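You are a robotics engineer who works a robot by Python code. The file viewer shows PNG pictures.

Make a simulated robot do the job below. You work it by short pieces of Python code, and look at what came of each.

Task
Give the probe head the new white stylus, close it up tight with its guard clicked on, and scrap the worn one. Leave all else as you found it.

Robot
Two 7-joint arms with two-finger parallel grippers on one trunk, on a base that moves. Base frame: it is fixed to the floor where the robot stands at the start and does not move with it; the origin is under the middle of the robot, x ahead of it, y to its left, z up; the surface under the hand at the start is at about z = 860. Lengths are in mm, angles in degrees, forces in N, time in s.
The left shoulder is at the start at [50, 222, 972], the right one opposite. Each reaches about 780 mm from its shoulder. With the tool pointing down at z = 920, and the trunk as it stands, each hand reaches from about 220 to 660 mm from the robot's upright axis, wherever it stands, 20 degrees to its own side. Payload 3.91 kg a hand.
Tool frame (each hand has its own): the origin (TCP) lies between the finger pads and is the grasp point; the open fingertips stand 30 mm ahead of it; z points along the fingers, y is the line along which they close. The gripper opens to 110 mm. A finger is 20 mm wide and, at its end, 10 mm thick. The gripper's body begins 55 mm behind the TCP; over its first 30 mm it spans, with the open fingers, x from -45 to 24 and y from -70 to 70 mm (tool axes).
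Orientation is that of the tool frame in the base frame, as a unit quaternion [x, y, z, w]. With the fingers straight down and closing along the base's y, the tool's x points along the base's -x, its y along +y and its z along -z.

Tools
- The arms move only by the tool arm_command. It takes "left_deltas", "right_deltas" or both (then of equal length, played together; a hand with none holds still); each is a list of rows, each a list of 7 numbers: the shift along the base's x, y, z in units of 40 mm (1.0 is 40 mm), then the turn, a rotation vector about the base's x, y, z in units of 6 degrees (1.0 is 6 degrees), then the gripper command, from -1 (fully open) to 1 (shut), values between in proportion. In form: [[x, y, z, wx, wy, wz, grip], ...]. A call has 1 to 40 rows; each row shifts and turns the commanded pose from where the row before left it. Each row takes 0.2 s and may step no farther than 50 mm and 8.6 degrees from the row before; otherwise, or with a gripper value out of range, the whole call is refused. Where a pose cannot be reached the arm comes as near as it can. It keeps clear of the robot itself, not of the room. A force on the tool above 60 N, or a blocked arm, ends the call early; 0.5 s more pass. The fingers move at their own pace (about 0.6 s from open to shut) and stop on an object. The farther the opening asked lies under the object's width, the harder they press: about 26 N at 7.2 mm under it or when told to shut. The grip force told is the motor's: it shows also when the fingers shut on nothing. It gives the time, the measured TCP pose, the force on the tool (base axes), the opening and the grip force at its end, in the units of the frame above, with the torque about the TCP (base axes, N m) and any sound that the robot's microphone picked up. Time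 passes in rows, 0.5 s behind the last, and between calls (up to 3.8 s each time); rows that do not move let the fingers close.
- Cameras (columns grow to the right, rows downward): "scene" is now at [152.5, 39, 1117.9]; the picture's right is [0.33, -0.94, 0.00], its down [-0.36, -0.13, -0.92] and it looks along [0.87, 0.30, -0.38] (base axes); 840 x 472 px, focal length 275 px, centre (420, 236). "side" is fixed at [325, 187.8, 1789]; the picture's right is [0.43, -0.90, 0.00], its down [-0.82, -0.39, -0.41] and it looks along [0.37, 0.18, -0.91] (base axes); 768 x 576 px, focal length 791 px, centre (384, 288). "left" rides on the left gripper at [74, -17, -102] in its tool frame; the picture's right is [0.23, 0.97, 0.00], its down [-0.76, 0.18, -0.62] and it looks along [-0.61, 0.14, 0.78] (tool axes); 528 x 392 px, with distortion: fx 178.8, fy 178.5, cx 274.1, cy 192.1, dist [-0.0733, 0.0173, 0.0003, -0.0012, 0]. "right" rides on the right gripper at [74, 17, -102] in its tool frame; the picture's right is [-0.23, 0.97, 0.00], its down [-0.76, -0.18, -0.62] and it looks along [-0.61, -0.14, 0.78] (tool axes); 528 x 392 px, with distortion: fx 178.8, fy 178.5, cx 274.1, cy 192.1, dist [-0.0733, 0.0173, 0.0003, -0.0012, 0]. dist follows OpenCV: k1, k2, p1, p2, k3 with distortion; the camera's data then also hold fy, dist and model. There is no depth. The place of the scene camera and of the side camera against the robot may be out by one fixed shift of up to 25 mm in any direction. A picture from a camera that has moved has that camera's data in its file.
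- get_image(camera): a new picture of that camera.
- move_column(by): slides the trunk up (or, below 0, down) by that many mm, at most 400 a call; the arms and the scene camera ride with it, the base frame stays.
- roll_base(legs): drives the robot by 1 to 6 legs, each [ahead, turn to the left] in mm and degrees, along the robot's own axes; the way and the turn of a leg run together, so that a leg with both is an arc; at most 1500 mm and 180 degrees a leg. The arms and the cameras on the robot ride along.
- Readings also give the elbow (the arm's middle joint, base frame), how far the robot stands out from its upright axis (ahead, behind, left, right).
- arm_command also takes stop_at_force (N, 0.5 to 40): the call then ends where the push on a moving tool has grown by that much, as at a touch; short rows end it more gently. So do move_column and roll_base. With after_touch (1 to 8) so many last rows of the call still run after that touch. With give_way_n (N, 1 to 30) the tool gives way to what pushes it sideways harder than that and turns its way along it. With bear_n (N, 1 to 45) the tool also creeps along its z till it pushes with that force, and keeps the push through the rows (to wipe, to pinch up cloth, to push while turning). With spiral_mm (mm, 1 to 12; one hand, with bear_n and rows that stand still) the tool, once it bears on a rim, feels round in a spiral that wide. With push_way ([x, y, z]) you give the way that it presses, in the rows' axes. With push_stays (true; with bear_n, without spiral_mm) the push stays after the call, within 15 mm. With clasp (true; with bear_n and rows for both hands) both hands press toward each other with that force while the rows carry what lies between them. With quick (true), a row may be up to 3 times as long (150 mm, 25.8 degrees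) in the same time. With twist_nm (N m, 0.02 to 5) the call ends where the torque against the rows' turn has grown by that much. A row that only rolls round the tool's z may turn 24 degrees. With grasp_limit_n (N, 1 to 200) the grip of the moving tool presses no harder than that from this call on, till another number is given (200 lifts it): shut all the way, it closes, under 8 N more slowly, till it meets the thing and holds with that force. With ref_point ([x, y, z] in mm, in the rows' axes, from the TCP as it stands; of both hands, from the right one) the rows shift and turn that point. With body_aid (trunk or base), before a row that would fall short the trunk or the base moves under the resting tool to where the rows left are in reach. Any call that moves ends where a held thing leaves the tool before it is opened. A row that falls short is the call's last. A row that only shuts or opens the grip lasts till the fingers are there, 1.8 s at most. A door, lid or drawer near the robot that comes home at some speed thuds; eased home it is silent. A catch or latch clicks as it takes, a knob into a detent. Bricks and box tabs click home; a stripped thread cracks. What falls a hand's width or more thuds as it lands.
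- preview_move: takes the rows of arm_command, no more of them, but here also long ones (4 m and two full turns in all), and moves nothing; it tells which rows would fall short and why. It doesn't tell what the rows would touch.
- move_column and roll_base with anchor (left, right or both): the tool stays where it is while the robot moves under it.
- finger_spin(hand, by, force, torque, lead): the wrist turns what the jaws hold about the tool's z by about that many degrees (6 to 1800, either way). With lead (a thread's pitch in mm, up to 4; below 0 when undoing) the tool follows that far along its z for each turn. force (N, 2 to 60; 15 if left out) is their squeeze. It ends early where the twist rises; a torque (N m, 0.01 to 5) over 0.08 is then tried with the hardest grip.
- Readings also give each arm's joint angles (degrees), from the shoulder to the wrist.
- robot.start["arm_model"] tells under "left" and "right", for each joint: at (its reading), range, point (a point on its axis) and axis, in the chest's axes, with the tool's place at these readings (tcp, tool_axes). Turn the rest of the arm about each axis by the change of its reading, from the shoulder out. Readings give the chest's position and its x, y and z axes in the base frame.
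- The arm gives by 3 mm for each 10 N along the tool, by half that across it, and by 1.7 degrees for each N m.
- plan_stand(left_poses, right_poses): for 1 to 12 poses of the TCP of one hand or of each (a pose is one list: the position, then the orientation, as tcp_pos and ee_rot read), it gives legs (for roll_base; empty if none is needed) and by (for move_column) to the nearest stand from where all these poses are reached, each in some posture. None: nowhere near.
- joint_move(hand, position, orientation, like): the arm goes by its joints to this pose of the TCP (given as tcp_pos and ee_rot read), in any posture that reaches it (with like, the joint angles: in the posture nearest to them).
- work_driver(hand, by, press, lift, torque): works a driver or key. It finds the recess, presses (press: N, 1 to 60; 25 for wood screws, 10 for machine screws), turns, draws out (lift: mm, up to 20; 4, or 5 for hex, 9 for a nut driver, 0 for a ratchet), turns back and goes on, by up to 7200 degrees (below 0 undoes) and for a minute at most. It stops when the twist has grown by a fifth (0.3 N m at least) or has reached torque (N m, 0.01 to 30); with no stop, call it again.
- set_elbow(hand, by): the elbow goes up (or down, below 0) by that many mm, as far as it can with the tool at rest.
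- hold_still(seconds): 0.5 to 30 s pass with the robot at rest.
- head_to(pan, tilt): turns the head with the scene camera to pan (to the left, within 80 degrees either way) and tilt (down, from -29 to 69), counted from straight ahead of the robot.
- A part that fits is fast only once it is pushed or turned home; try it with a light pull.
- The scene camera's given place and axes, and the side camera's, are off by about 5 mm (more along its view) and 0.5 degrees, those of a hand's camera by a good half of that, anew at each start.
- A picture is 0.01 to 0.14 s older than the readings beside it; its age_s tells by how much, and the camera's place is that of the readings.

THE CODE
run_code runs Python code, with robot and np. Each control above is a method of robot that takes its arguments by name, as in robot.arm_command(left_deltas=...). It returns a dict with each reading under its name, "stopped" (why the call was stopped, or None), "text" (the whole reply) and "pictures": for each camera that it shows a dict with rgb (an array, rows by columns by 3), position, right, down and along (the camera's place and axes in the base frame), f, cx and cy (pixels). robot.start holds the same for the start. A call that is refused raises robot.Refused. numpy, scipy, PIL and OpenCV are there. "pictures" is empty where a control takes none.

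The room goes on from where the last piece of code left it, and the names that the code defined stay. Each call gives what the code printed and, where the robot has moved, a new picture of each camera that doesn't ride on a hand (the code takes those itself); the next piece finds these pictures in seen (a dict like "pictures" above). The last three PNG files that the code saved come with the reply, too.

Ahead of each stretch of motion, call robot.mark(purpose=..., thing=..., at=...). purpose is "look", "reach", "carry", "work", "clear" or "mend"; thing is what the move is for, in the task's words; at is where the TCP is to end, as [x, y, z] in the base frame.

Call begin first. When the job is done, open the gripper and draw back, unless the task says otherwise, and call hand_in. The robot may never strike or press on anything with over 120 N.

Request:
begin()

```text
The code runs in /workdir/runs/start0.
t: 0.0
left_tcp_pos: [421.9, 343.7, 1039.9]
left_ee_rot: [0.0, 1.0, 0.0, 0.0]
left_wrist_force: [0.0, 1.2, -0.6]
left_moment: [-0.02, 0.0, 0.02]
left_width: 109.9
left_grip_force: 0.0
left_joint angles: [-23.3, 135.1, 37.7, 82.0, 130.0, -99.9, 19.6]
left_elbow: [149.2, 425.4, 1169.1]
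right_tcp_pos: [478.3, -78.3, 1042.2]
right_ee_rot: [0.0, 1.0, -0.001, 0.0]
right_wrist_force: [0.4, 0.3, 0.3]
right_moment: [-0.03, 0.03, -0.03]
right_width: 109.7
right_grip_force: 0.0
right_joint angles: [116.2, 14.4, -80.4, 62.6, -73.2, 115.2, -125.8]
right_elbow: [310.0, -276.8, 1104.3]
trunk travel left (down, up): [-214.0, 269.0]
robot x, y, heading: [-2.0, -0.9, -0.0]
stands out: [526.0, 293.0, 495.0, 345.0]
chest position: [-0.1, 0.1, 972.0]
chest axes: [[1.0, 0.0, 0.0], [0.0, 1.0, 0.0], [0.0, 0.0, 1.0]]
head pan, tilt: [19.1, 22.6]
at 0 s; pictures: scene, side
```

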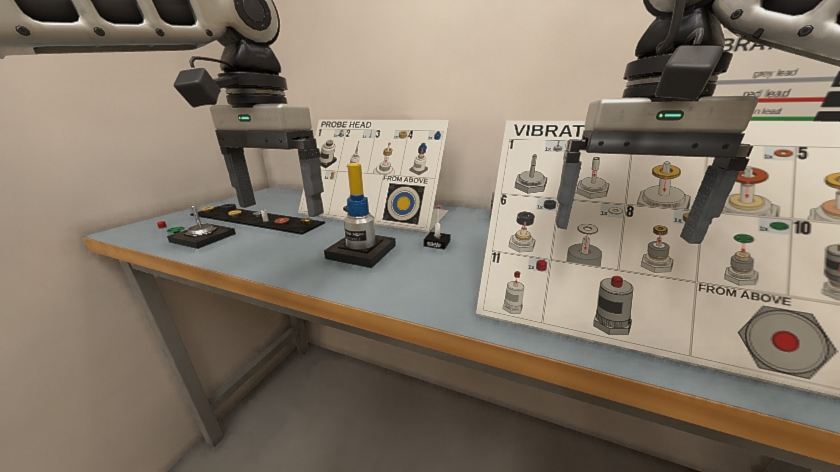

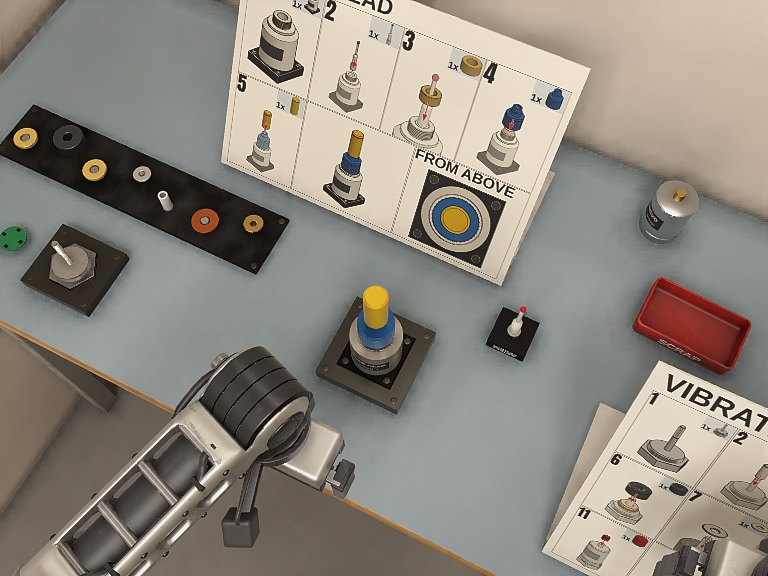

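```python
import numpy as np, cv2
from PIL import Image
print(robot.start.keys())
print(robot.start['arm_model'])
P = robot.start['pictures']
for k,v in P.items():
    print(k, {kk:vv for kk,vv in v.items() if kk!='rgb'})
def crop(pic, x0,y0,x1,y1, s=4, name='c.png'):
    im = pic['rgb'][y0:y1,x0:x1]
    im = cv2.resize(np.ascontiguousarray(im), None, fx=s, fy=s, interpolation=cv2.INTER_CUBIC)
    Image.fromarray(im).save(name)
crop(P['side'],210,0,600,300,3,'a.png')
crop(P['side'],300,260,560,430,5,'b.png')
crop(P['scene'],290,110,470,280,6,'c.png')
```

```text
dict_keys(['stopped', 'text', 't', 'left_tcp_pos', 'left_ee_rot', 'left_wrist_force', 'left_moment', 'left_width', 'left_grip_force', 'left_joint angles', 'left_elbow', 'right_tcp_pos', 'right_ee_rot', 'right_wrist_force', 'right_moment', 'right_width', 'right_grip_force', 'right_joint angles', 'right_elbow', 'trunk travel left (down, up)', 'robot x, y, heading', 'stands out', 'chest position', 'chest axes', 'head pan, tilt', 'pictures', 'arm_model'])
{'left': {'at': [-23.33, 135.14, 37.66, 81.98, 129.98, -99.92, 19.6], 'range': [[-66.0, 170.0], [-23.0, 147.0], [-147.0, 147.0], [2.0, 144.0], [-164.0, 164.0], [-115.0, 115.0], [-172.0, 172.0]], 'point': [[50.0, 157.8, 0.0], [50.0, 222.2, 0.0], [75.1, 285.2, 58.1], [151.5, 423.5, 195.3], [240.0, 408.2, 223.9], [421.8, 343.5, 257.6], [421.8, 343.5, 202.6]], 'axis': [[0.0, -1.0, 0.0], [0.9183, 0.0, -0.396], [-0.2807, -0.7054, -0.6509], [0.34, 0.5611, -0.7547], [-0.928, 0.3305, -0.1723], [-0.3355, -0.9421, -0.0002], [-0.0002, -0.0002, 1.0]], 'slides': [False, False, False, False, False, False, False], 'tcp': [421.8, 343.5, 67.6], 'tool_axes': [[-1.0, 0.0, -0.0002], [0.0, 1.0, 0.0002], [0.0002, 0.0002, -1.0]]}, 'right': {'at': [116.18, 14.37, -80.4, 62.62, -73.22, 115.16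, -125.79], 'range': [[-66.0, 170.0], [-23.0, 147.0], [-147.0, 147.0], [2.0, 144.0], [-164.0, 164.0], [-115.0, 115.0], [-172.0, 172.0]], 'point': [[50.0, -157.8, 0.0], [50.0, -222.2, 0.0], [127.6, -244.4, 38.2], [311.6, -277.0, 132.4], [374.5, -222.5, 176.8], [478.2, -78.8, 260.1], [478.2, -78.8, 205.1]], 'axis': [[0.0, -1.0, 0.0], [0.4412, 0.0, -0.8974], [0.8693, -0.2481, 0.4274], [-0.4722, -0.1616, 0.8666], [0.5294, 0.734, 0.4254], [-0.8111, 0.5849, 0.0002], [0.0, 0.0003, -1.0]], 'slides': [False, False, False, False, False, False, False], 'tcp': [478.2, -78.7, 70.1], 'tool_axes': [[-1.0, 0.0002, 0.0], [0.0002, 1.0, 0.0003], [0.0, 0.0003, -1.0]]}}
scene {'position': array([ 152.5,   39. , 1117.9]), 'right': array([ 0.3276, -0.9448,  0.    ]), 'down': array([-0.3635, -0.126 , -0.923 ]), 'along': array([ 0.8721,  0.3024, -0.3847]), 'f': 275.1, 'cx': 420.0, 'cy': 236.0, 'age_s': 0.022}
right {'position': array([ 404.3,  -61.8, 1144.6]), 'right': array([2.256e-01, 9.742e-01, 2.000e-04]), 'down': array([ 0.7609, -0.1763,  0.6244]), 'along': array([ 0.6084, -0.1407, -0.781 ]), 'f': 178.8, 'cx': 274.1, 'cy': 192.1, 'fy': 178.5, 'dist': array([-0.0733,  0.0173,  0.0003, -0.0012,  0.    ]), 'model': 'radial', 'age_s': 0.023}
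left {'position': array([ 347.5,  325.6, 1142.7]), 'right': array([-2.276e-01,  9.737e-01,  4.000e-04]), 'down': array([0.7614, 0.1777, 0.6235]), 'along': array([ 0.607 ,  0.1422, -0.7819]), 'f': 178.8, 'cx': 274.1, 'cy': 192.1, 'fy': 178.5, 'dist': array([-0.0733,  0.0173,  0.0003, -0.0012,  0.    ]), 'model': 'radial', 'age_s': 0.037}
side {'position': array([ 325. ,  187.8, 1789. ]), 'right': array([ 0.4287, -0.9034,  0.    ]), 'down': array([-0.824, -0.391, -0.41 ]), 'along': array([ 0.3704,  0.1758, -0.9121]), 'f': 791.3, 'cx': 384.0, 'cy': 288.0, 'age_s': 0.116}
at 0 s; pictures: a.png, b.png, c.png
```

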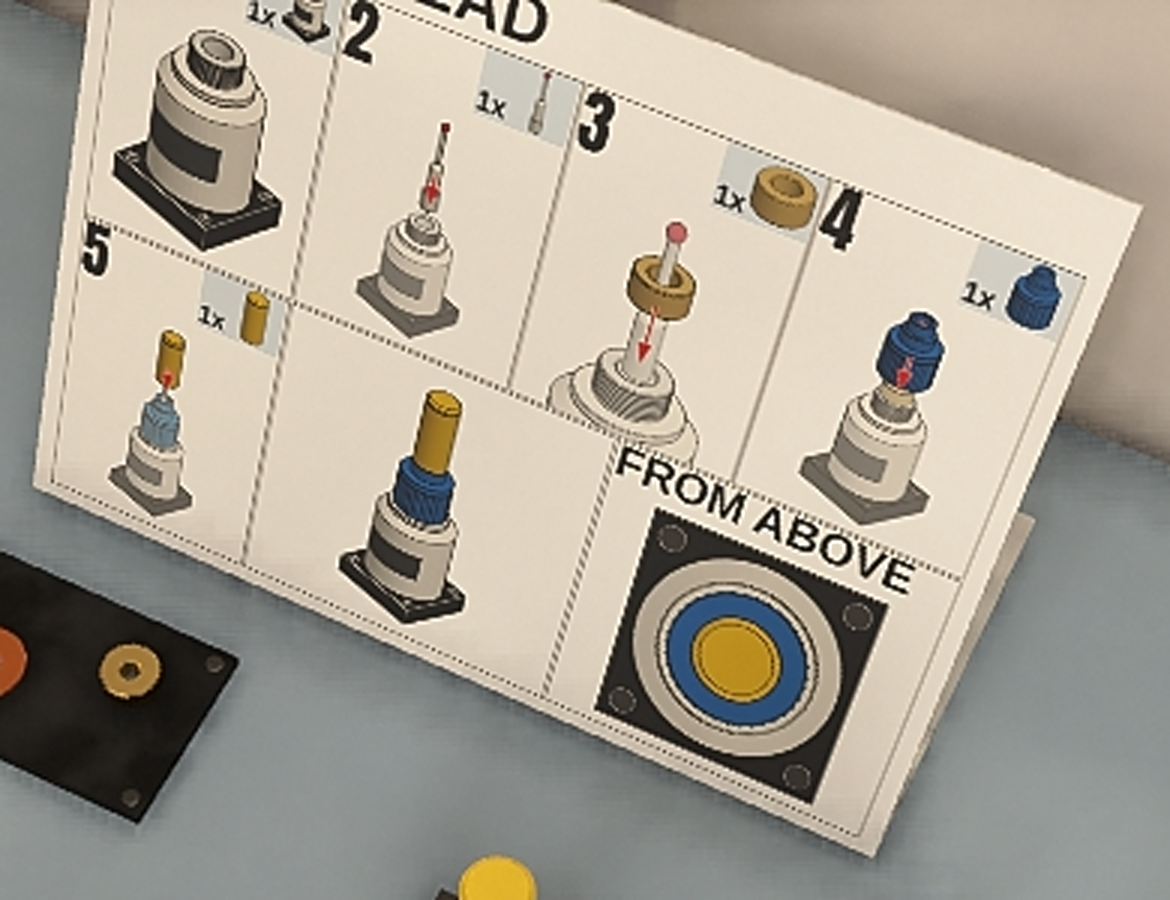

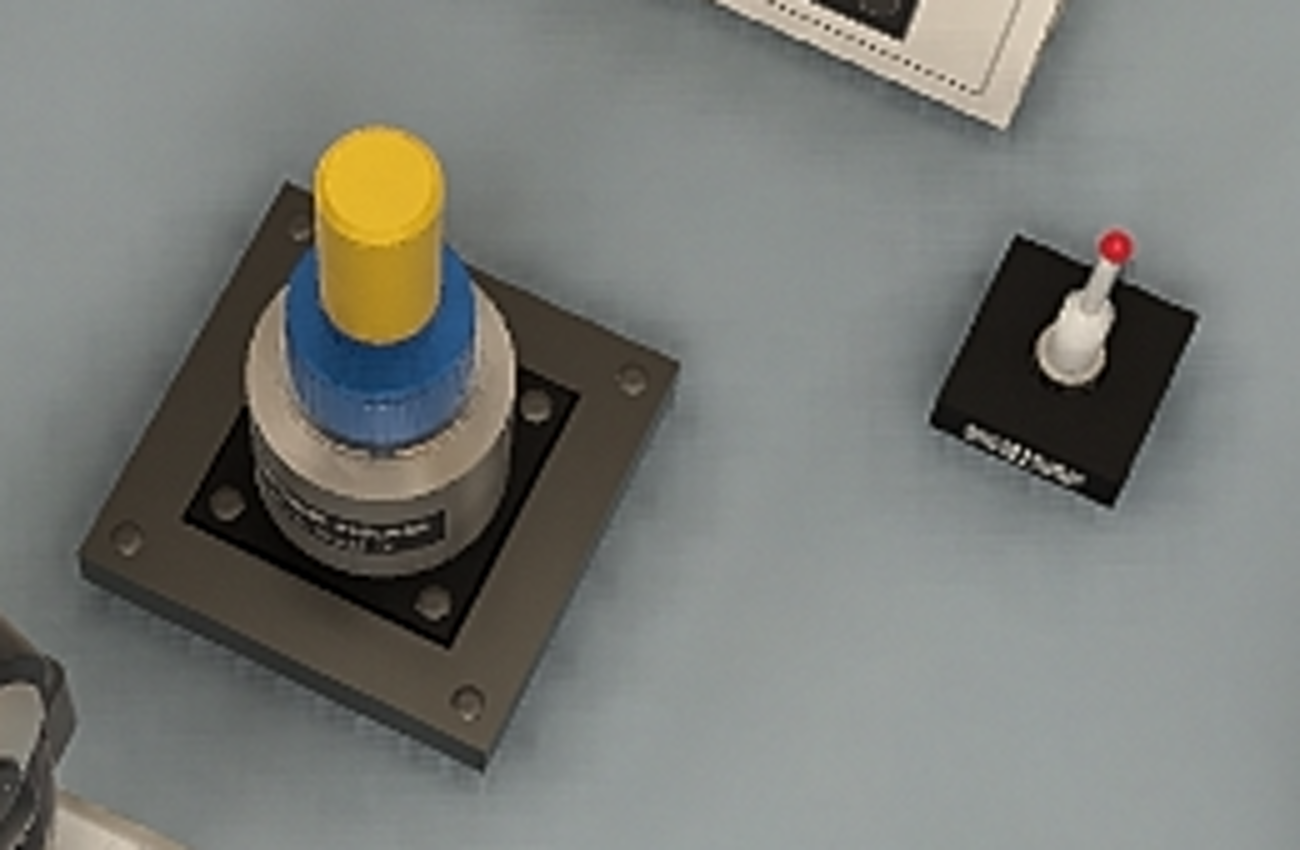

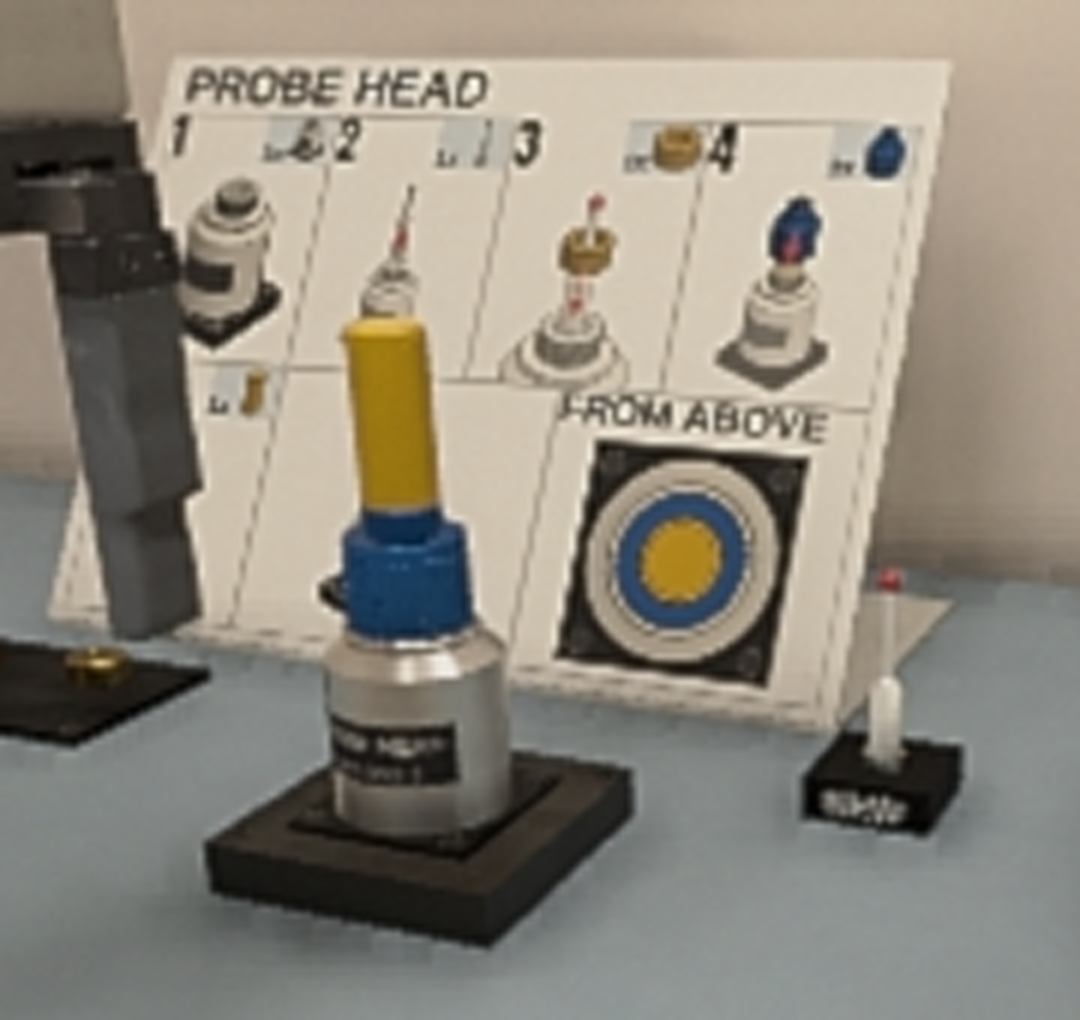

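```python
def grab(cam):
    r = robot.get_image(camera=cam)
    return r['pictures'][cam]
L0=grab('left'); R0=grab('right')
crop(L0,0,0,528,392,2.5,'a.png')
crop(R0,0,0,528,392,2.5,'b.png')
crop(P['side'],560,140,768,420,4,'c.png')
print(robot.start['text'])
```

```text
t: 0.0
left_tcp_pos: [421.9, 343.7, 1039.9]
left_ee_rot: [0.0, 1.0, 0.0, 0.0]
left_wrist_force: [0.0, 1.2, -0.6]
left_moment: [-0.02, 0.0, 0.02]
left_width: 109.9
left_grip_force: 0.0
left_joint angles: [-23.3, 135.1, 37.7, 82.0, 130.0, -99.9, 19.6]
left_elbow: [149.2, 425.4, 1169.1]
right_tcp_pos: [478.3, -78.3, 1042.2]
right_ee_rot: [0.0, 1.0, -0.001, 0.0]
right_wrist_force: [0.4, 0.3, 0.3]
right_moment: [-0.03, 0.03, -0.03]
right_width: 109.7
right_grip_force: 0.0
right_joint angles: [116.2, 14.4, -80.4, 62.6, -73.2, 115.2, -125.8]
right_elbow: [310.0, -276.8, 1104.3]
trunk travel left (down, up): [-214.0, 269.0]
robot x, y, heading: [-2.0, -0.9, -0.0]
stands out: [526.0, 293.0, 495.0, 345.0]
chest position: [-0.1, 0.1, 972.0]
chest axes: [[1.0, 0.0, 0.0], [0.0, 1.0, 0.0], [0.0, 0.0, 1.0]]
head pan, tilt: [19.1, 22.6]
at 0 s; pictures: a.png, b.png, c.png
```

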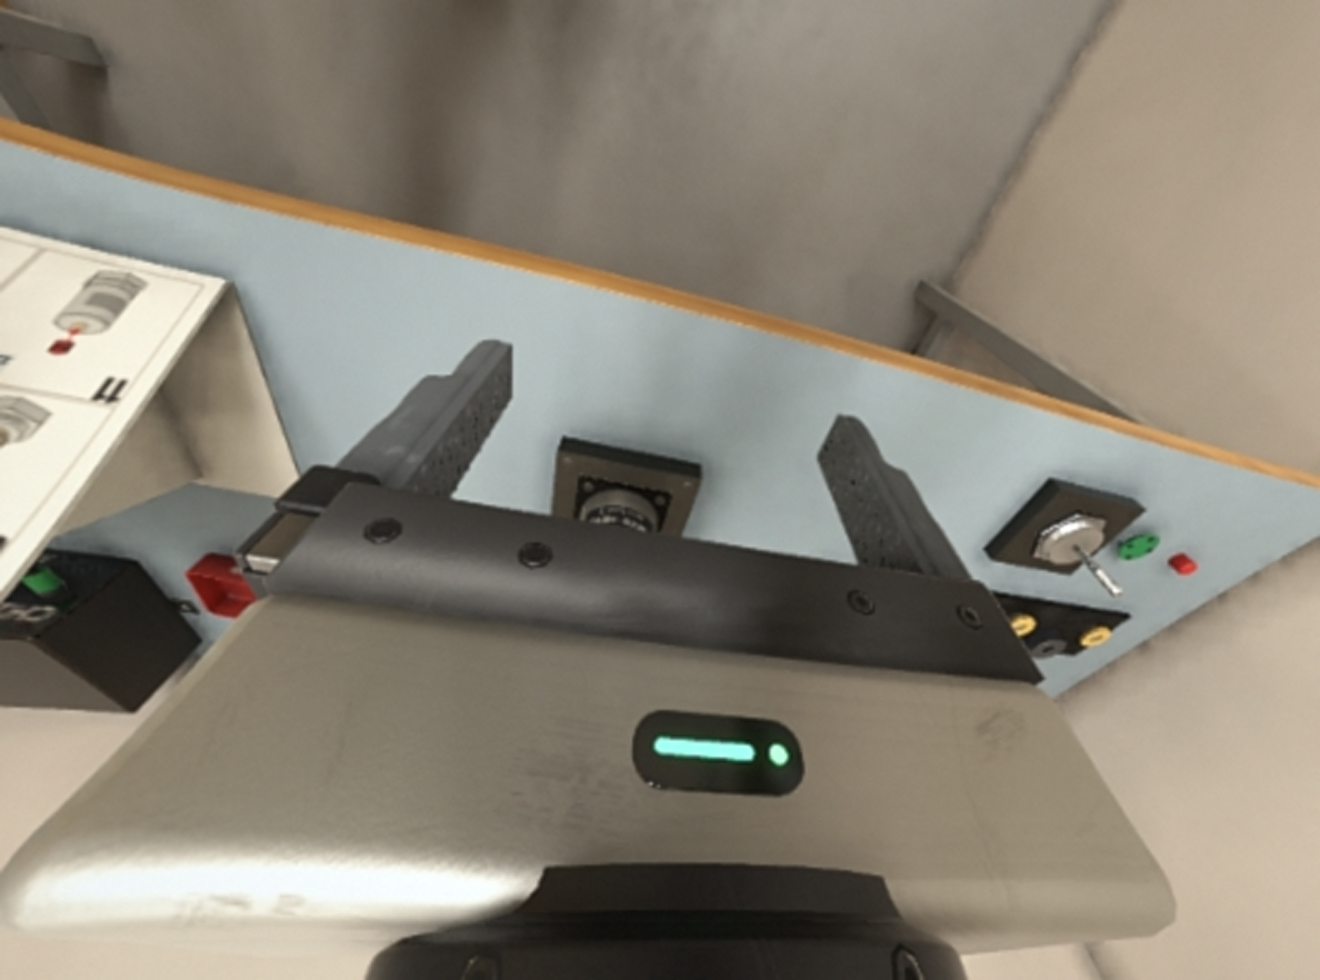

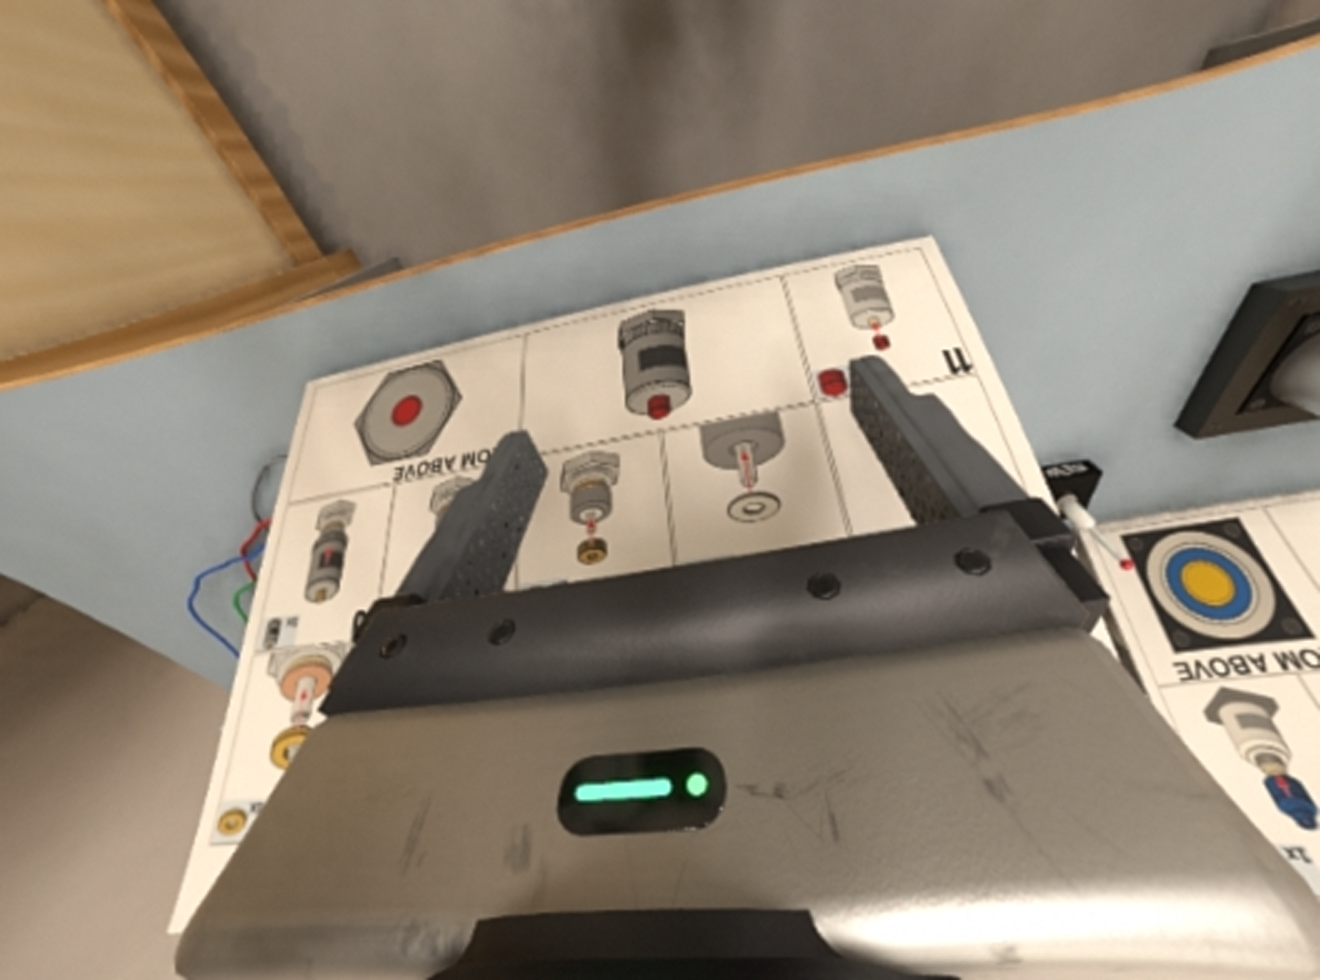

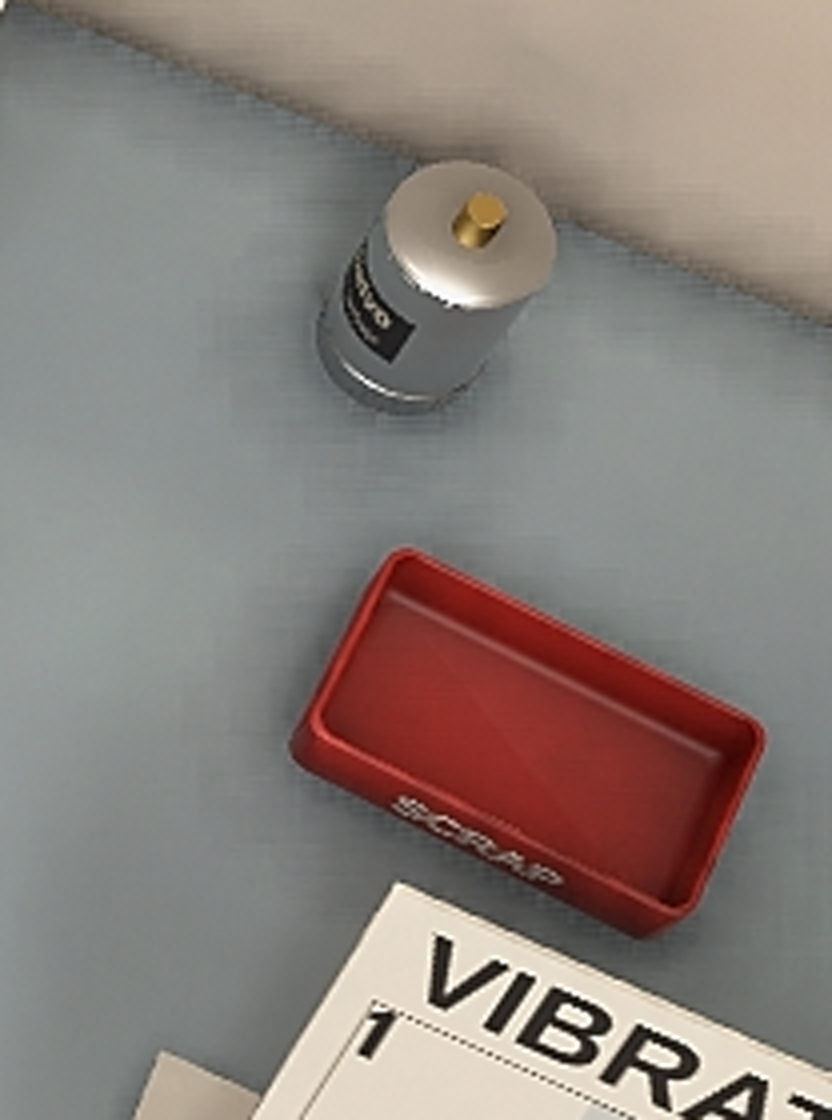

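```python
from scipy.spatial.transform import Rotation as Rot
from scipy.optimize import least_squares
def Kof(p):
    return np.array([[p['f'],0,p['cx']],[0,p.get('fy',p['f']),p['cy']],[0,0,1.]])
def ray(p,u,v):
    if 'dist' in p:
        xy = cv2.undistortPointsIter(np.array([[[u,v]]],float),Kof(p),np.array(p['dist'],float),None,None,(cv2.TERM_CRITERIA_COUNT|cv2.TERM_CRITERIA_EPS,100,1e-9))[0,0]
    else:
        xy = [(u-p['cx'])/p['f'],(v-p['cy'])/p['f']]
    d = xy[0]*np.array(p['right'])+xy[1]*np.array(p['down'])+np.array(p['along'])
    return np.array(p['position'],float), d/np.linalg.norm(d)
def proj(p,X):
    X=np.atleast_2d(np.array(X,float))-np.array(p['position'])
    x=X@np.array(p['right']);y=X@np.array(p['down']);z=X@np.array(p['along'])
    x=x/z;y=y/z
    if 'dist' in p:
        k1,k2,p1,p2,k3=p['dist'];r2=x*x+y*y;k=1+k1*r2+k2*r2*r2+k3*r2**3
        x,y=x*k+2*p1*x*y+p2*(r2+2*x*x), y*k+p1*(r2+2*y*y)+2*p2*x*y
    return np.stack([x*p['f']+p['cx'],y*p.get('fy',p['f'])+p['cy']],1).squeeze()
def onz(p,u,v,z):
    o,d=ray(p,u,v);return o+d*(z-o[2])/d[2]
def tri(obs):
    A=np.zeros((3,3));b=np.zeros(3);rs=[ray(*o) for o in obs]
    for o,d in rs:
        M=np.eye(3)-np.outer(d,d);A+=M;b+=M@o
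    X=np.linalg.solve(A,b)
    return X.round(1),[round(float(np.linalg.norm(np.cross(X-o,d))),1) for o,d in rs]
np.set_printoptions(suppress=True,precision=2,linewidth=150)
S0=P['scene'];D0=P['side']
sd=lambda x,y:(D0,300+x/5,260+y/5)
sc=lambda x,y:(S0,290+x/6,110+y/6)
lf=lambda x,y:(L0,x/2.5,y/2.5)
rt=lambda x,y:(R0,x/2.5,y/2.5)
print('guard top',tri([sd(380,180),sc(384,326)]))
print('ball',tri([sd(1115,246),sc(890,579)]))
print('plate near right top',tri([sd(486,752),sc(492,897)]), tri([lf(562,450),rt(1275,290)]))
print('plate near left top',tri([sd(79,553),sc(205,845)]))
print('plate far right top',tri([sd(680,364),sc(634,770)]))
print('holder near right top',tri([sd(1118,488),sc(931,800)]))
print('holder near left top',tri([sd(932,403),sc(803,778)]))
print('sheet corner',tri([(D0,210+873/3,856/3),sc(838,732)]))
print('sheet top corner',tri([(D0,210+1142/3,205/3),sc(950,62)]))
print('vib corner',tri([(D0,542,551),(S0,476,313)]), tri([lf(228,280),rt(932,236)]))
print('vib top corner',tri([(D0,659,361),(S0,506,121)]))
for nm,(x,y) in dict(a=(402,547),b=(768,735),c=(690,918),d=(308,725)).items():
    print(nm,onz(D0,560+x/4,140+y/4,890))
print('ball in right', ray(*rt(1127,564)))
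```

```text
guard top (array([ 617.2,  334.3, 1042.3]), [1.2, 1.2])
ball (array([712.4, 192.4, 946.1]), [1.5, 1.5])
plate near right top (array([560.5, 279.5, 875.7]), [2.5, 2.5]) (array([551.3, 279.7, 871.8]), [0.6, 0.6])
plate near left top (array([563.3, 389.7, 875.3]), [2.4, 2.4])
plate far right top (array([669.6, 278.1, 875.7]), [2.0, 2.0])
holder near right top (array([686.9, 168.4, 872.2]), [2.1, 2.1])
holder near left top (array([687.5, 217.8, 873.7]), [2.2, 2.2])
sheet corner (array([771.9, 230.2, 858.6]), [2.3, 2.3])
sheet top corner (array([ 921.1,  227.4, 1120.2]), [1.0, 1.0])
vib corner (array([486.1,  68.8, 861.6]), [0.0, 0.0]) (array([476.2,  66. , 864.7]), [2.7, 2.7])
vib top corner (array([ 638. ,   64.8, 1118.4]), [0.0, 0.0])
a [852.65  54.57 890.  ]
b [839.45 -65.29 890.  ]
c [771.84 -59.33 890.  ]
d [782.41  62.55 890.  ]
ball in right (array([ 404.3,  -61.8, 1144.6]), array([ 0.68,  0.58, -0.45]))
at 0 s; pictures: none, as the robot has not moved
```

```python
print('front edge side',onz(D0,0,321,860),onz(D0,490,573,860))
print('front edge left',onz(*lf(600,272),860),onz(*lf(200,186),860),onz(*lf(1000,388),860))
print('back edge',onz(D0,560,140,860),onz(D0,767,221,860))
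print('can',onz(D0,661,222,860))
print('strip',onz(D0,255,274,860),onz(D0,289,219,860), 'plate2',onz(D0,88,317,860),onz(D0,129,256,872))
print('flap',onz(D0,599,404,860))
q=[0,1,0,0]
poses=[[608,334,1130]+q,[608,334,970]+q,[703,192,910]+q,[540,200,890]+q,[805,20,930]+q]
for ps in (poses[:4],poses):
    r=robot.plan_stand(left_poses=ps); print(r['text'])
crop(S0,470,0,840,400,3,'a.png')
crop(D0,320,10,500,160,7,'b.png')
```

```text
front edge side [452.97 785.57 860.  ] [439.88 112.38 860.  ]
front edge left [423.33 291.25 860.  ] [423.67  66.62 860.  ] [432.76 578.09 860.  ]
back edge [1014.3   241.17  860.  ] [1010.77  -53.99  860.  ]
can [948.49  73.69 860.  ]
strip [648.5 526.6 860. ] [739.26 525.28 860.  ] plate2 [505.2  688.21 860.  ] [596.94 682.12 872.  ]
flap [674.82  66.47 860.  ]
legs: [[225.0, 0.0]]
by: 100.0
legs: [[0.0, -26.6], [335.4, 0.0], [0.0, 26.6]]
by: 100.0
at 0 s; pictures: scene, side, a.png, b.png
```

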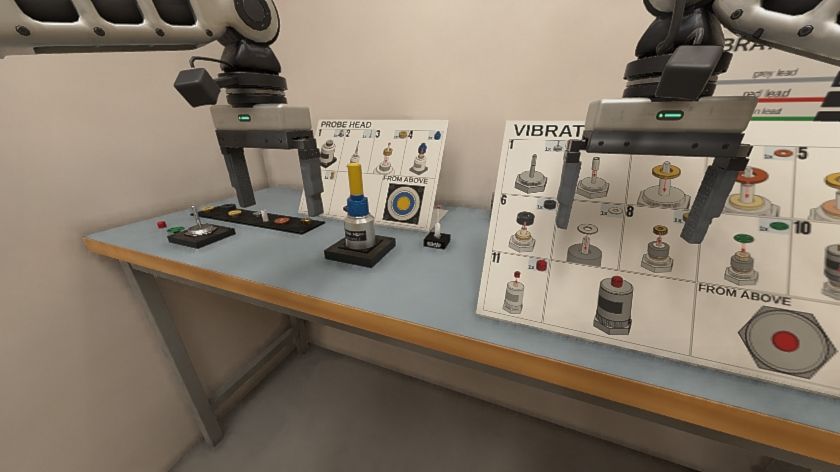

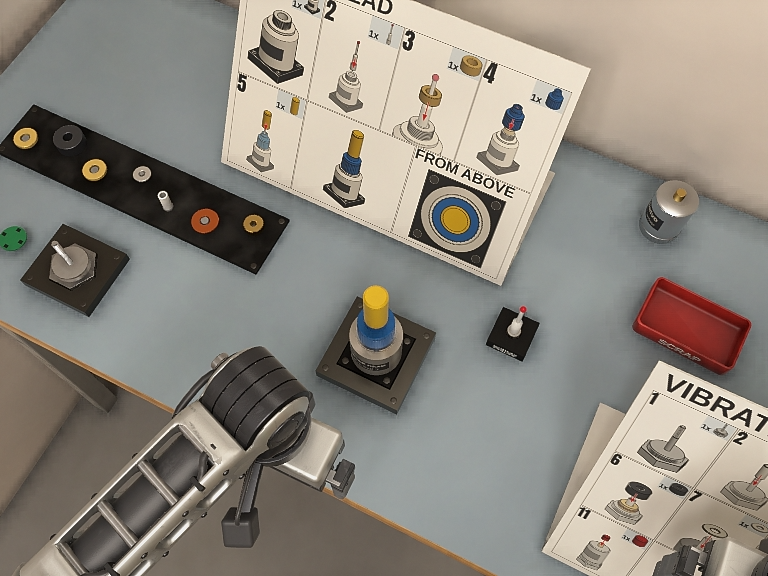

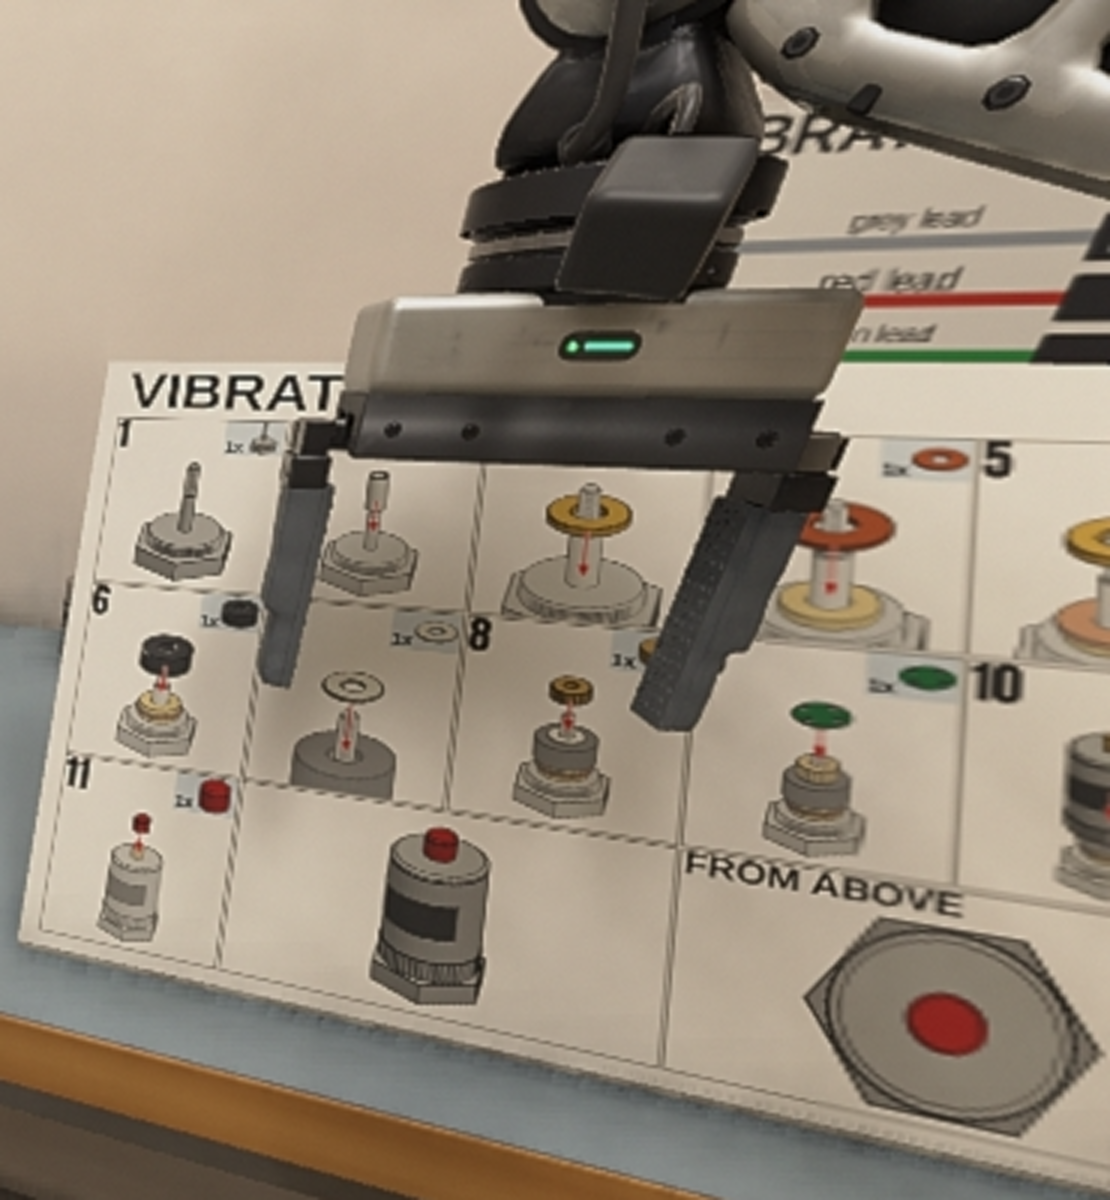

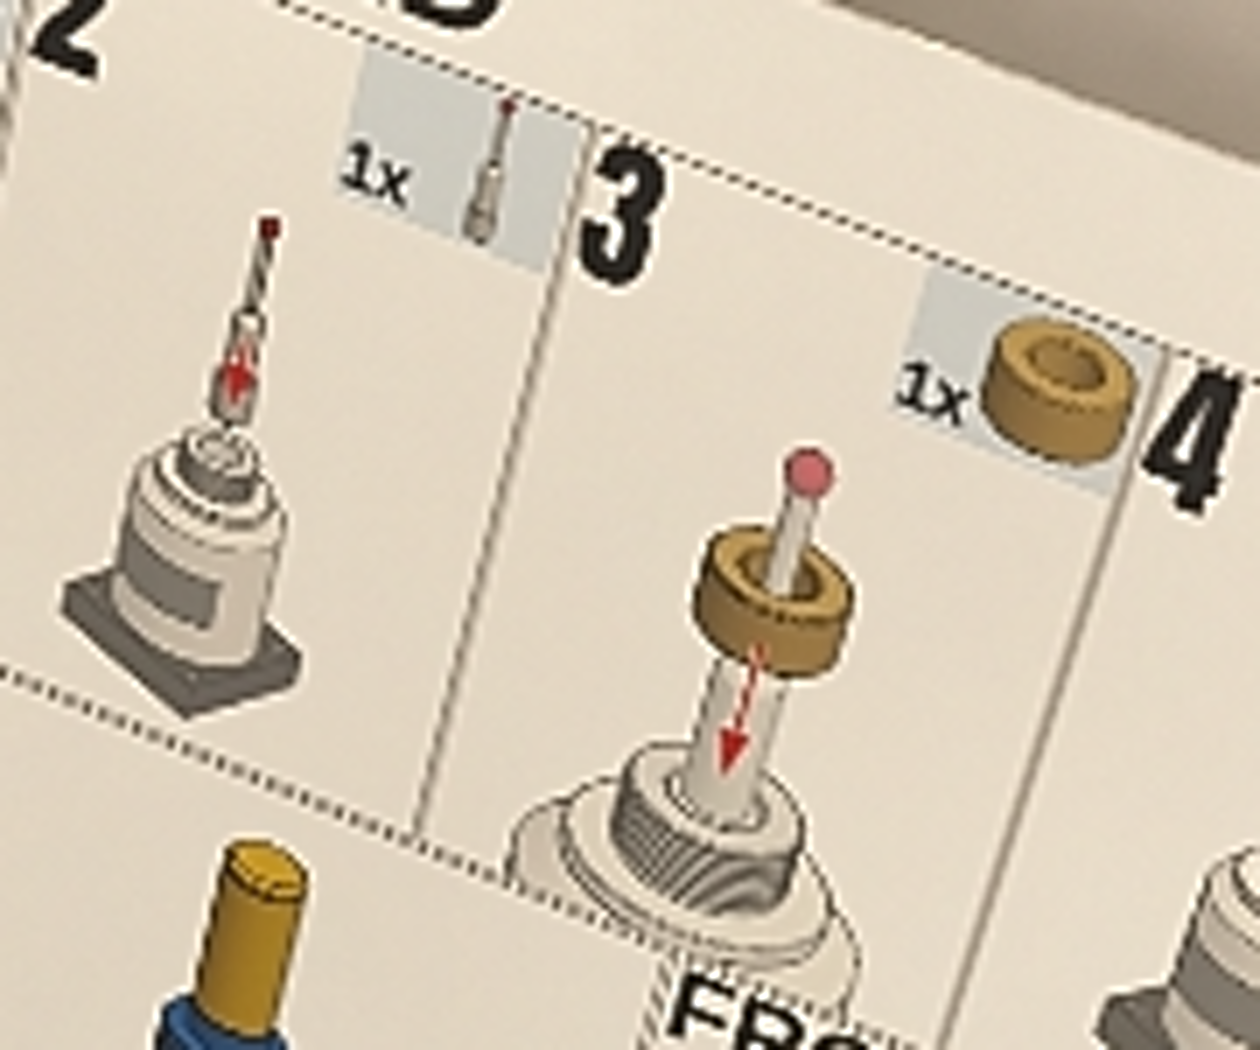

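```python
AM=robot.start['arm_model']
def fk(hand,qd):
    m=AM[hand];R=np.eye(3);t=np.zeros(3);pts=[]
    for i in range(7):
        p=np.array(m['point'][i]);a=np.array(m['axis'][i]);a=a/np.linalg.norm(a)
        pts.append(R@p+t)
        Ri=Rot.from_rotvec(a*np.radians(qd[i]-m['at'][i])).as_matrix()
        t=R@(p-Ri@p)+t;R=R@Ri
    return R@np.array(m['tcp'])+t,R@np.array(m['tool_axes']).T,np.array(pts)
RD=Rot.from_quat([0,1,0,0])
def yawR(a): return Rot.from_euler('z',a,degrees=True)*RD
def ik(hand,stand,pos,R,q0=None,w=0.02):
    x,y,h,zc=stand;B=Rot.from_euler('z',h,degrees=True);o=np.array([x,y,zc])
    pl=B.inv().apply(np.array(pos,float)-o);Rl=(B.inv()*R).as_matrix()
    m=AM[hand];rg=np.array(m['range']);q0=np.clip(np.array(m['at'] if q0 is None else q0,float),rg[:,0]+.5,rg[:,1]-.5)
    def f(q):
        p,Rm,_=fk(hand,q)
        return np.r_[p-pl,300*Rot.from_matrix(Rm@Rl.T).as_rotvec(),w*(q-q0)]
    s=least_squares(f,q0,bounds=(rg[:,0],rg[:,1]))
    p,Rm,pts=fk(hand,s.x)
    return s.x,np.linalg.norm(s.fun[:6]),B.apply(pts)+o
for stand in [(225,110,8,1122),(215,130,10,1122),(235,60,20,1122)]:
    print('STAND',stand)
    B=Rot.from_euler('z',stand[2],degrees=True)
    print(' ride L',B.apply([424,344,0])[:2]+stand[:2],' R',B.apply([480,-78,0])[:2]+stand[:2])
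    q=None
    for p in [(608,334,1130),(608,334,980),(520,450,900),(600,460,890),(703,192,915)]:
        q,e,pts=ik('left',stand,p,yawR(0),q);print(' L',p,q.round(),round(e,1),pts[3].round())
    q=None
    for p in [(608,334,1100),(608,334,1010)]:
        q,e,pts=ik('right',stand,p,yawR(45),q);print(' R',p,q.round(),round(e,1),pts[3].round())
    st=stand[:3]+(1235,)
    for p in [(805,10,1100),(805,10,940)]:
        q,e,pts=ik('right',st,p,yawR(10),q);el,wr=pts[3],pts[5];s=(630-el[0])/(wr[0]-el[0]);print(' R',p,q.round(),round(e,1),el.round(),'over sheet',(el+s*(wr-el)).round())
```

```text
STAND (225, 110, 8, 1122)
 ride L [597.   509.66]  R [711.18  99.56]
 L (608, 334, 1130) [-34. 147.  53.  98. 134. -85.  39.] 0.0 [ 376.  506. 1329.]
 L (608, 334, 980) [-47. 146.  45. 110. 120. -64.  47.] 0.0 [ 417.  516. 1286.]
 L (520, 450, 900) [-40. 120.  23. 126.  98. -60.  42.] 0.0 [ 320.  604. 1230.]
 L (600, 460, 890) [-53. 131.  32. 107. 107. -58.  33.] 0.0 [ 383.  578. 1229.]
 L (703, 192, 915) [-66. 147.  62. 106. 105. -61.  58.] 113.4 [ 461.  516. 1219.]
 R (608, 334, 1100) [ 111.  -23.  -82.   44.  -76.  103. -147.] 0.0 [ 532.   65. 1219.]
 R (608, 334, 1010) [ 101.  -19.  -88.   55.  -80.   94. -142.] 0.0 [ 555.   51. 1175.]
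 R (805, 10, 1100) [  98.   27.  -93.   65.  -84.   93. -144.] 0.0 [ 591. -183. 1271.] over sheet [ 630. -147. 1274.]
 R (805, 10, 940) [  82.   25.  -98.   62.  -91.   77. -145.] 0.0 [ 592. -174. 1196.] over sheet [ 630. -142. 1184.]
STAND (215, 130, 10, 1122)
 ride L [572.82 542.4 ]  R [701.25 136.54]
 L (608, 334, 1130) [-53. 147.  78.  93. 121. -97.  49.] 0.1 [ 409.  538. 1274.]
 L (608, 334, 980) [-66. 144.  69. 106. 107. -79.  55.] 0.0 [ 428.  554. 1218.]
 L (520, 450, 900) [-66. 116.  55. 124.  92. -74.  47.] 0.0 [ 316.  638. 1171.]
 L (600, 460, 890) [-66. 130.  50. 104. 101. -66.  37.] 0.0 [ 377.  604. 1193.]
 L (703, 192, 915) [-66. 147.  63. 107. 105. -59.  57.] 144.4 [ 437.  544. 1219.]
 R (608, 334, 1100) [ 109.  -15.  -82.   53.  -77.  103. -144.] 0.0 [ 547.   61. 1219.]
 R (608, 334, 1010) [ 100.  -12.  -88.   63.  -81.   95. -139.] 0.0 [ 566.   50. 1173.]
 R (805, 10, 1100) [  97.   32.  -92.   66.  -85.   94. -146.] 0.0 [ 584. -174. 1268.] over sheet [ 630. -136. 1272.]
 R (805, 10, 940) [  82.   30.  -97.   63.  -91.   77. -147.] 0.0 [ 586. -166. 1195.] over sheet [ 630. -130. 1182.]
STAND (235, 60, 20, 1122)
 ride L [515.77 528.27]  R [712.73 150.87]
 L (608, 334, 1130) [ -63.  147.   90.   90.  113. -103.   40.] 8.4 [ 375.  502. 1239.]
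 L (608, 334, 980) [-66. 147.  68. 100. 109. -79.  41.] 0.0 [ 382.  506. 1221.]
 L (520, 450, 900) [-66. 122.  54. 113.  96. -71.  30.] 0.0 [ 274.  570. 1181.]
 L (600, 460, 890) [-66. 139.  46.  93. 109. -63.  21.] 0.0 [ 350.  533. 1205.]
 L (703, 192, 915) [-66. 147.  64. 108. 105. -59.  49.] 151.3 [ 382.  506. 1219.]
 R (608, 334, 1100) [ 110.  -17.  -83.   46.  -77.  104. -139.] 0.0 [ 568.   57. 1218.]
 R (608, 334, 1010) [ 100.  -13.  -88.   57.  -81.   95. -134.] 0.0 [ 591.   47. 1173.]
 R (805, 10, 1100) [  98.   42.  -92.   81.  -84.   94. -131.] 0.0 [ 639. -225. 1268.] over sheet [ 630. -239. 1267.]
 R (805, 10, 940) [  82.   40.  -98.   78.  -93.   76. -132.] 0.0 [ 642. -217. 1201.] over sheet [ 630. -234. 1206.]
at 0 s; pictures: none, as the robot has not moved
```

```python
q=[0,1,0,0]
for x in (800,850,900,950,1000):
    r=robot.plan_stand(right_poses=[[x,-20,930]+q]); print(x,r['text'].replace('\n',' '))
def tiltR(yaw,tilt): # tool leaning so that the fingers point outward along yaw
    return Rot.from_euler('z',yaw,degrees=True)*Rot.from_euler('y',-tilt,degrees=True)*RD
def sheetdist(pts):
    a=np.array([478,0,860.]);b=np.array([630,0,1118.]);u=(b-a)/np.linalg.norm(b-a);L=np.linalg.norm(b-a);best=1e9
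    for p0,p1 in ((pts[1],pts[3]),(pts[3],pts[5])):
        for s in np.linspace(0,1,30):
            p=p0+s*(p1-p0);c=a+u*np.clip((p-a)@u,0,L);c[1]=np.clip(p[1],-360,66);best=min(best,np.linalg.norm(p-c))
    return round(best)
for stand in [(280,0,0,1130),(280,20,8,1130),(250,0,0,1130)]:
    print('STAND',stand)
    q=None
    for p in [(608,334,1130),(608,334,980),(520,450,900),(600,460,890),(703,192,915),(703,192,1050)]:
        q,e,pts=ik('left',stand,p,yawR(0),q);print(' L',p,q.round(),round(e,1),pts[3].round())
    q=None
    for p in [(600,320,1100),(600,320,1000)]:
        q,e,pts=ik('right',stand,p,tiltR(60,45),q);print(' R',p,q.round(),round(e,1),pts[3].round(),sheetdist(pts))
    st=stand[:3]+(1235,)
    for p in [(805,-10,1190),(805,-10,920)]:
        q,e,pts=ik('right',st,p,yawR(90),q);print(' R',p,q.round(),round(e,1),pts[3].round(),sheetdist(pts))
for stand in [(230,-41,-20,1130),(245,-54,-25,1130)]:
    print('STAND',stand)
    q=None
    for p in [(608,334,1130),(608,334,980),(520,450,900),(600,460,890),(703,192,915),(703,192,1050),(805,20,1000),(805,20,920)]:
        q,e,pts=ik('left',stand,p,yawR(0),q);print(' L',p,q.round(),round(e,1),pts[3].round(),sheetdist(pts))
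```

```text
800 legs: [[0.0, 14.0], [309.2, 0.0], [0.0, -14.0]] by: 100.0
850 legs: [[0.0, 33.7], [270.4, 0.0], [0.0, -3.7]] by: 100.0
900 legs: [[225.0, 0.0], [0.0, 60.0]] by: 100.0
950 legs: [[0.0, 18.4], [237.2, 0.0], [0.0, 41.6]] by: 100.0
1000 legs: [[0.0, -18.4], [237.2, 0.0], [0.0, 108.4]] by: 100.0
STAND (280, 0, 0, 1130)
 L (608, 334, 1130) [ -8. 116.  32. 113. 123. -98.  35.] 0.0 [ 367.  485. 1267.]
 L (608, 334, 980) [-20. 106.  21. 126. 103. -81.  41.] 0.0 [ 379.  506. 1209.]
 L (520, 450, 900) [ -48.   60.   53.  127.   75. -103.   12.] 0.0 [ 240.  489. 1031.]
 L (600, 460, 890) [-48.  82.  43. 111.  83. -87.  16.] 0.0 [ 318.  519. 1100.]
 L (703, 192, 915) [-66. 138.  54. 108. 102. -67.  58.] 0.0 [ 547.  409. 1214.]
 L (703, 192, 1050) [-52. 137.  63. 105. 116. -84.  54.] 0.0 [ 518.  412. 1263.]
 R (600, 320, 1100) [ 117.  -23.  -90.   78.  -98.   53. -126.] 4.4 [ 567.  -88. 1251.] 147
 R (600, 320, 1000) [  91.  -23.  -90.   83. -125.   60. -124.] 8.2 [ 596.  -88. 1135.] 38
 R (805, -10, 1190) [  97.   12.  -73.   92.  -90.  106. -172.] 145.1 [ 623. -264. 1275.] 156
 R (805, -10, 920) [ 105.   -1. -140.   90.  -90.   38. -172.] 107.1 [ 621. -203. 1299.] 53
STAND (280, 20, 8, 1130)
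 L (608, 334, 1130) [-20. 131.  39. 109. 130. -88.  31.] 0.0 [ 354.  472. 1318.]
 L (608, 334, 980) [-35. 128.  31. 121. 113. -66.  39.] 0.0 [ 390.  489. 1278.]
 L (520, 450, 900) [-10. 123. -19. 126. 104. -48.  20.] 0.0 [ 309.  505. 1280.]
 L (600, 460, 890) [-35. 128.   2. 109. 114. -48.  15.] 0.0 [ 384.  497. 1268.]
 L (703, 192, 915) [-66. 147.  57. 106. 105. -64.  56.] 30.0 [ 516.  427. 1225.]
 L (703, 192, 1050) [-66. 147.  79.  98. 110. -89.  55.] 8.7 [ 515.  425. 1232.]
 R (600, 320, 1100) [ 105.  -13.  -82.   89. -112.   67. -122.] 0.0 [ 621.  -70. 1208.] 88
 R (600, 320, 1000) [  95.  -13.  -93.   93. -125.   62. -114.] 0.0 [ 630.  -67. 1156.] 37
 R (805, -10, 1190) [  92.   22.  -65.   97.  -90.  115. -172.] 126.8 [ 653. -248. 1251.] 132
 R (805, -10, 920) [ 109.    9. -146.   96.  -90.   36. -172.] 90.1 [ 648. -187. 1314.] 73
STAND (250, 0, 0, 1130)
 L (608, 334, 1130) [-14. 121.  33. 107. 124. -95.  32.] 0.0 [ 356.  470. 1286.]
 L (608, 334, 980) [-27. 114.  24. 119. 107. -75.  38.] 0.0 [ 375.  490. 1237.]
 L (520, 450, 900) [-47.  68.  49. 122.  78. -98.  15.] 0.0 [ 239.  504. 1055.]
 L (600, 460, 890) [-53.  90.  43. 106.  88. -81.  16.] 0.0 [ 322.  520. 1128.]
 L (703, 192, 915) [-66. 142.  52. 101. 106. -66.  53.] 0.0 [ 529.  392. 1218.]
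 L (703, 192, 1050) [-53. 141.  60.  97. 118. -82.  48.] 0.0 [ 500.  395. 1269.]
 R (600, 320, 1100) [ 114.  -23.  -90.   73.  -97.   53. -133.] 2.4 [ 543.  -88. 1238.] 148
 R (600, 320, 1000) [  91.  -23.  -90.   77. -122.   57. -130.] 3.9 [ 566.  -88. 1135.] 64
 R (805, -10, 1190) [ 100.   12.  -80.   90.  -90.  100. -172.] 165.6 [ 590. -267. 1290.] 177
 R (805, -10, 920) [ 105.   -3. -143.   87.  -90.   35. -172.] 123.3 [ 590. -196. 1298.] 33
STAND (230, -41, -20, 1130)
 L (608, 334, 1130) [ 33. 139. -32. 110. 131. -87.  11.] 0.0 [ 322.  376. 1323.] 259
 L (608, 334, 980) [ 30. 131. -51. 123. 115. -62.  18.] 0.0 [ 356.  399. 1296.] 259
 L (520, 450, 900) [ 40. 136. -87. 116. 112. -47.  -8.] 0.0 [ 310.  404. 1282.] 259
 L (600, 460, 890) [ 38. 122. -77. 102. 112. -54.  -4.] 0.0 [ 365.  426. 1244.] 259
 L (703, 192, 915) [ 62.  82. -65. 114.  85. -90.  51.] 0.0 [ 508.  405. 1109.] 146
 L (703, 192, 1050) [  79.   77.  -55.  110.   96. -113.   53.] 0.0 [ 529.  392. 1125.] 190
 L (805, 20, 1000) [  83.   41.  -66.   80.   81. -107.   57.] 0.0 [ 637.  240. 1107.] 114
 L (805, 20, 920) [ 74.  42. -69.  81.  77. -98.  56.] 0.0 [ 630.  247. 1074.] 113
STAND (245, -54, -25, 1130)
 L (608, 334, 1130) [ 42. 147. -44. 112. 131. -88.   6.] 0.0 [ 320.  348. 1319.] 226
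 L (608, 334, 980) [ 42. 139. -65. 125. 114. -63.  13.] 0.0 [ 350.  374. 1293.] 226
 L (520, 450, 900) [ 53. 143. -98. 114. 109. -52. -13.] 0.0 [ 300.  380. 1263.] 226
 L (600, 460, 890) [ 52. 129. -91. 102. 110. -56.  -9.] 0.0 [ 363.  404. 1235.] 226
 L (703, 192, 915) [ 65.  95. -72. 120.  89. -83.  50.] 0.0 [ 505.  399. 1140.] 146
 L (703, 192, 1050) [  79.   91.  -57.  116.  101. -110.   52.] 0.0 [ 520.  391. 1139.] 190
 L (805, 20, 1000) [  82.   54.  -67.   91.   85. -106.   61.] 0.0 [ 654.  252. 1110.] 126
 L (805, 20, 920) [ 73.  55. -70.  92.  81. -96.  60.] 0.0 [ 647.  260. 1082.] 123
at 0 s; pictures: scene, side
```

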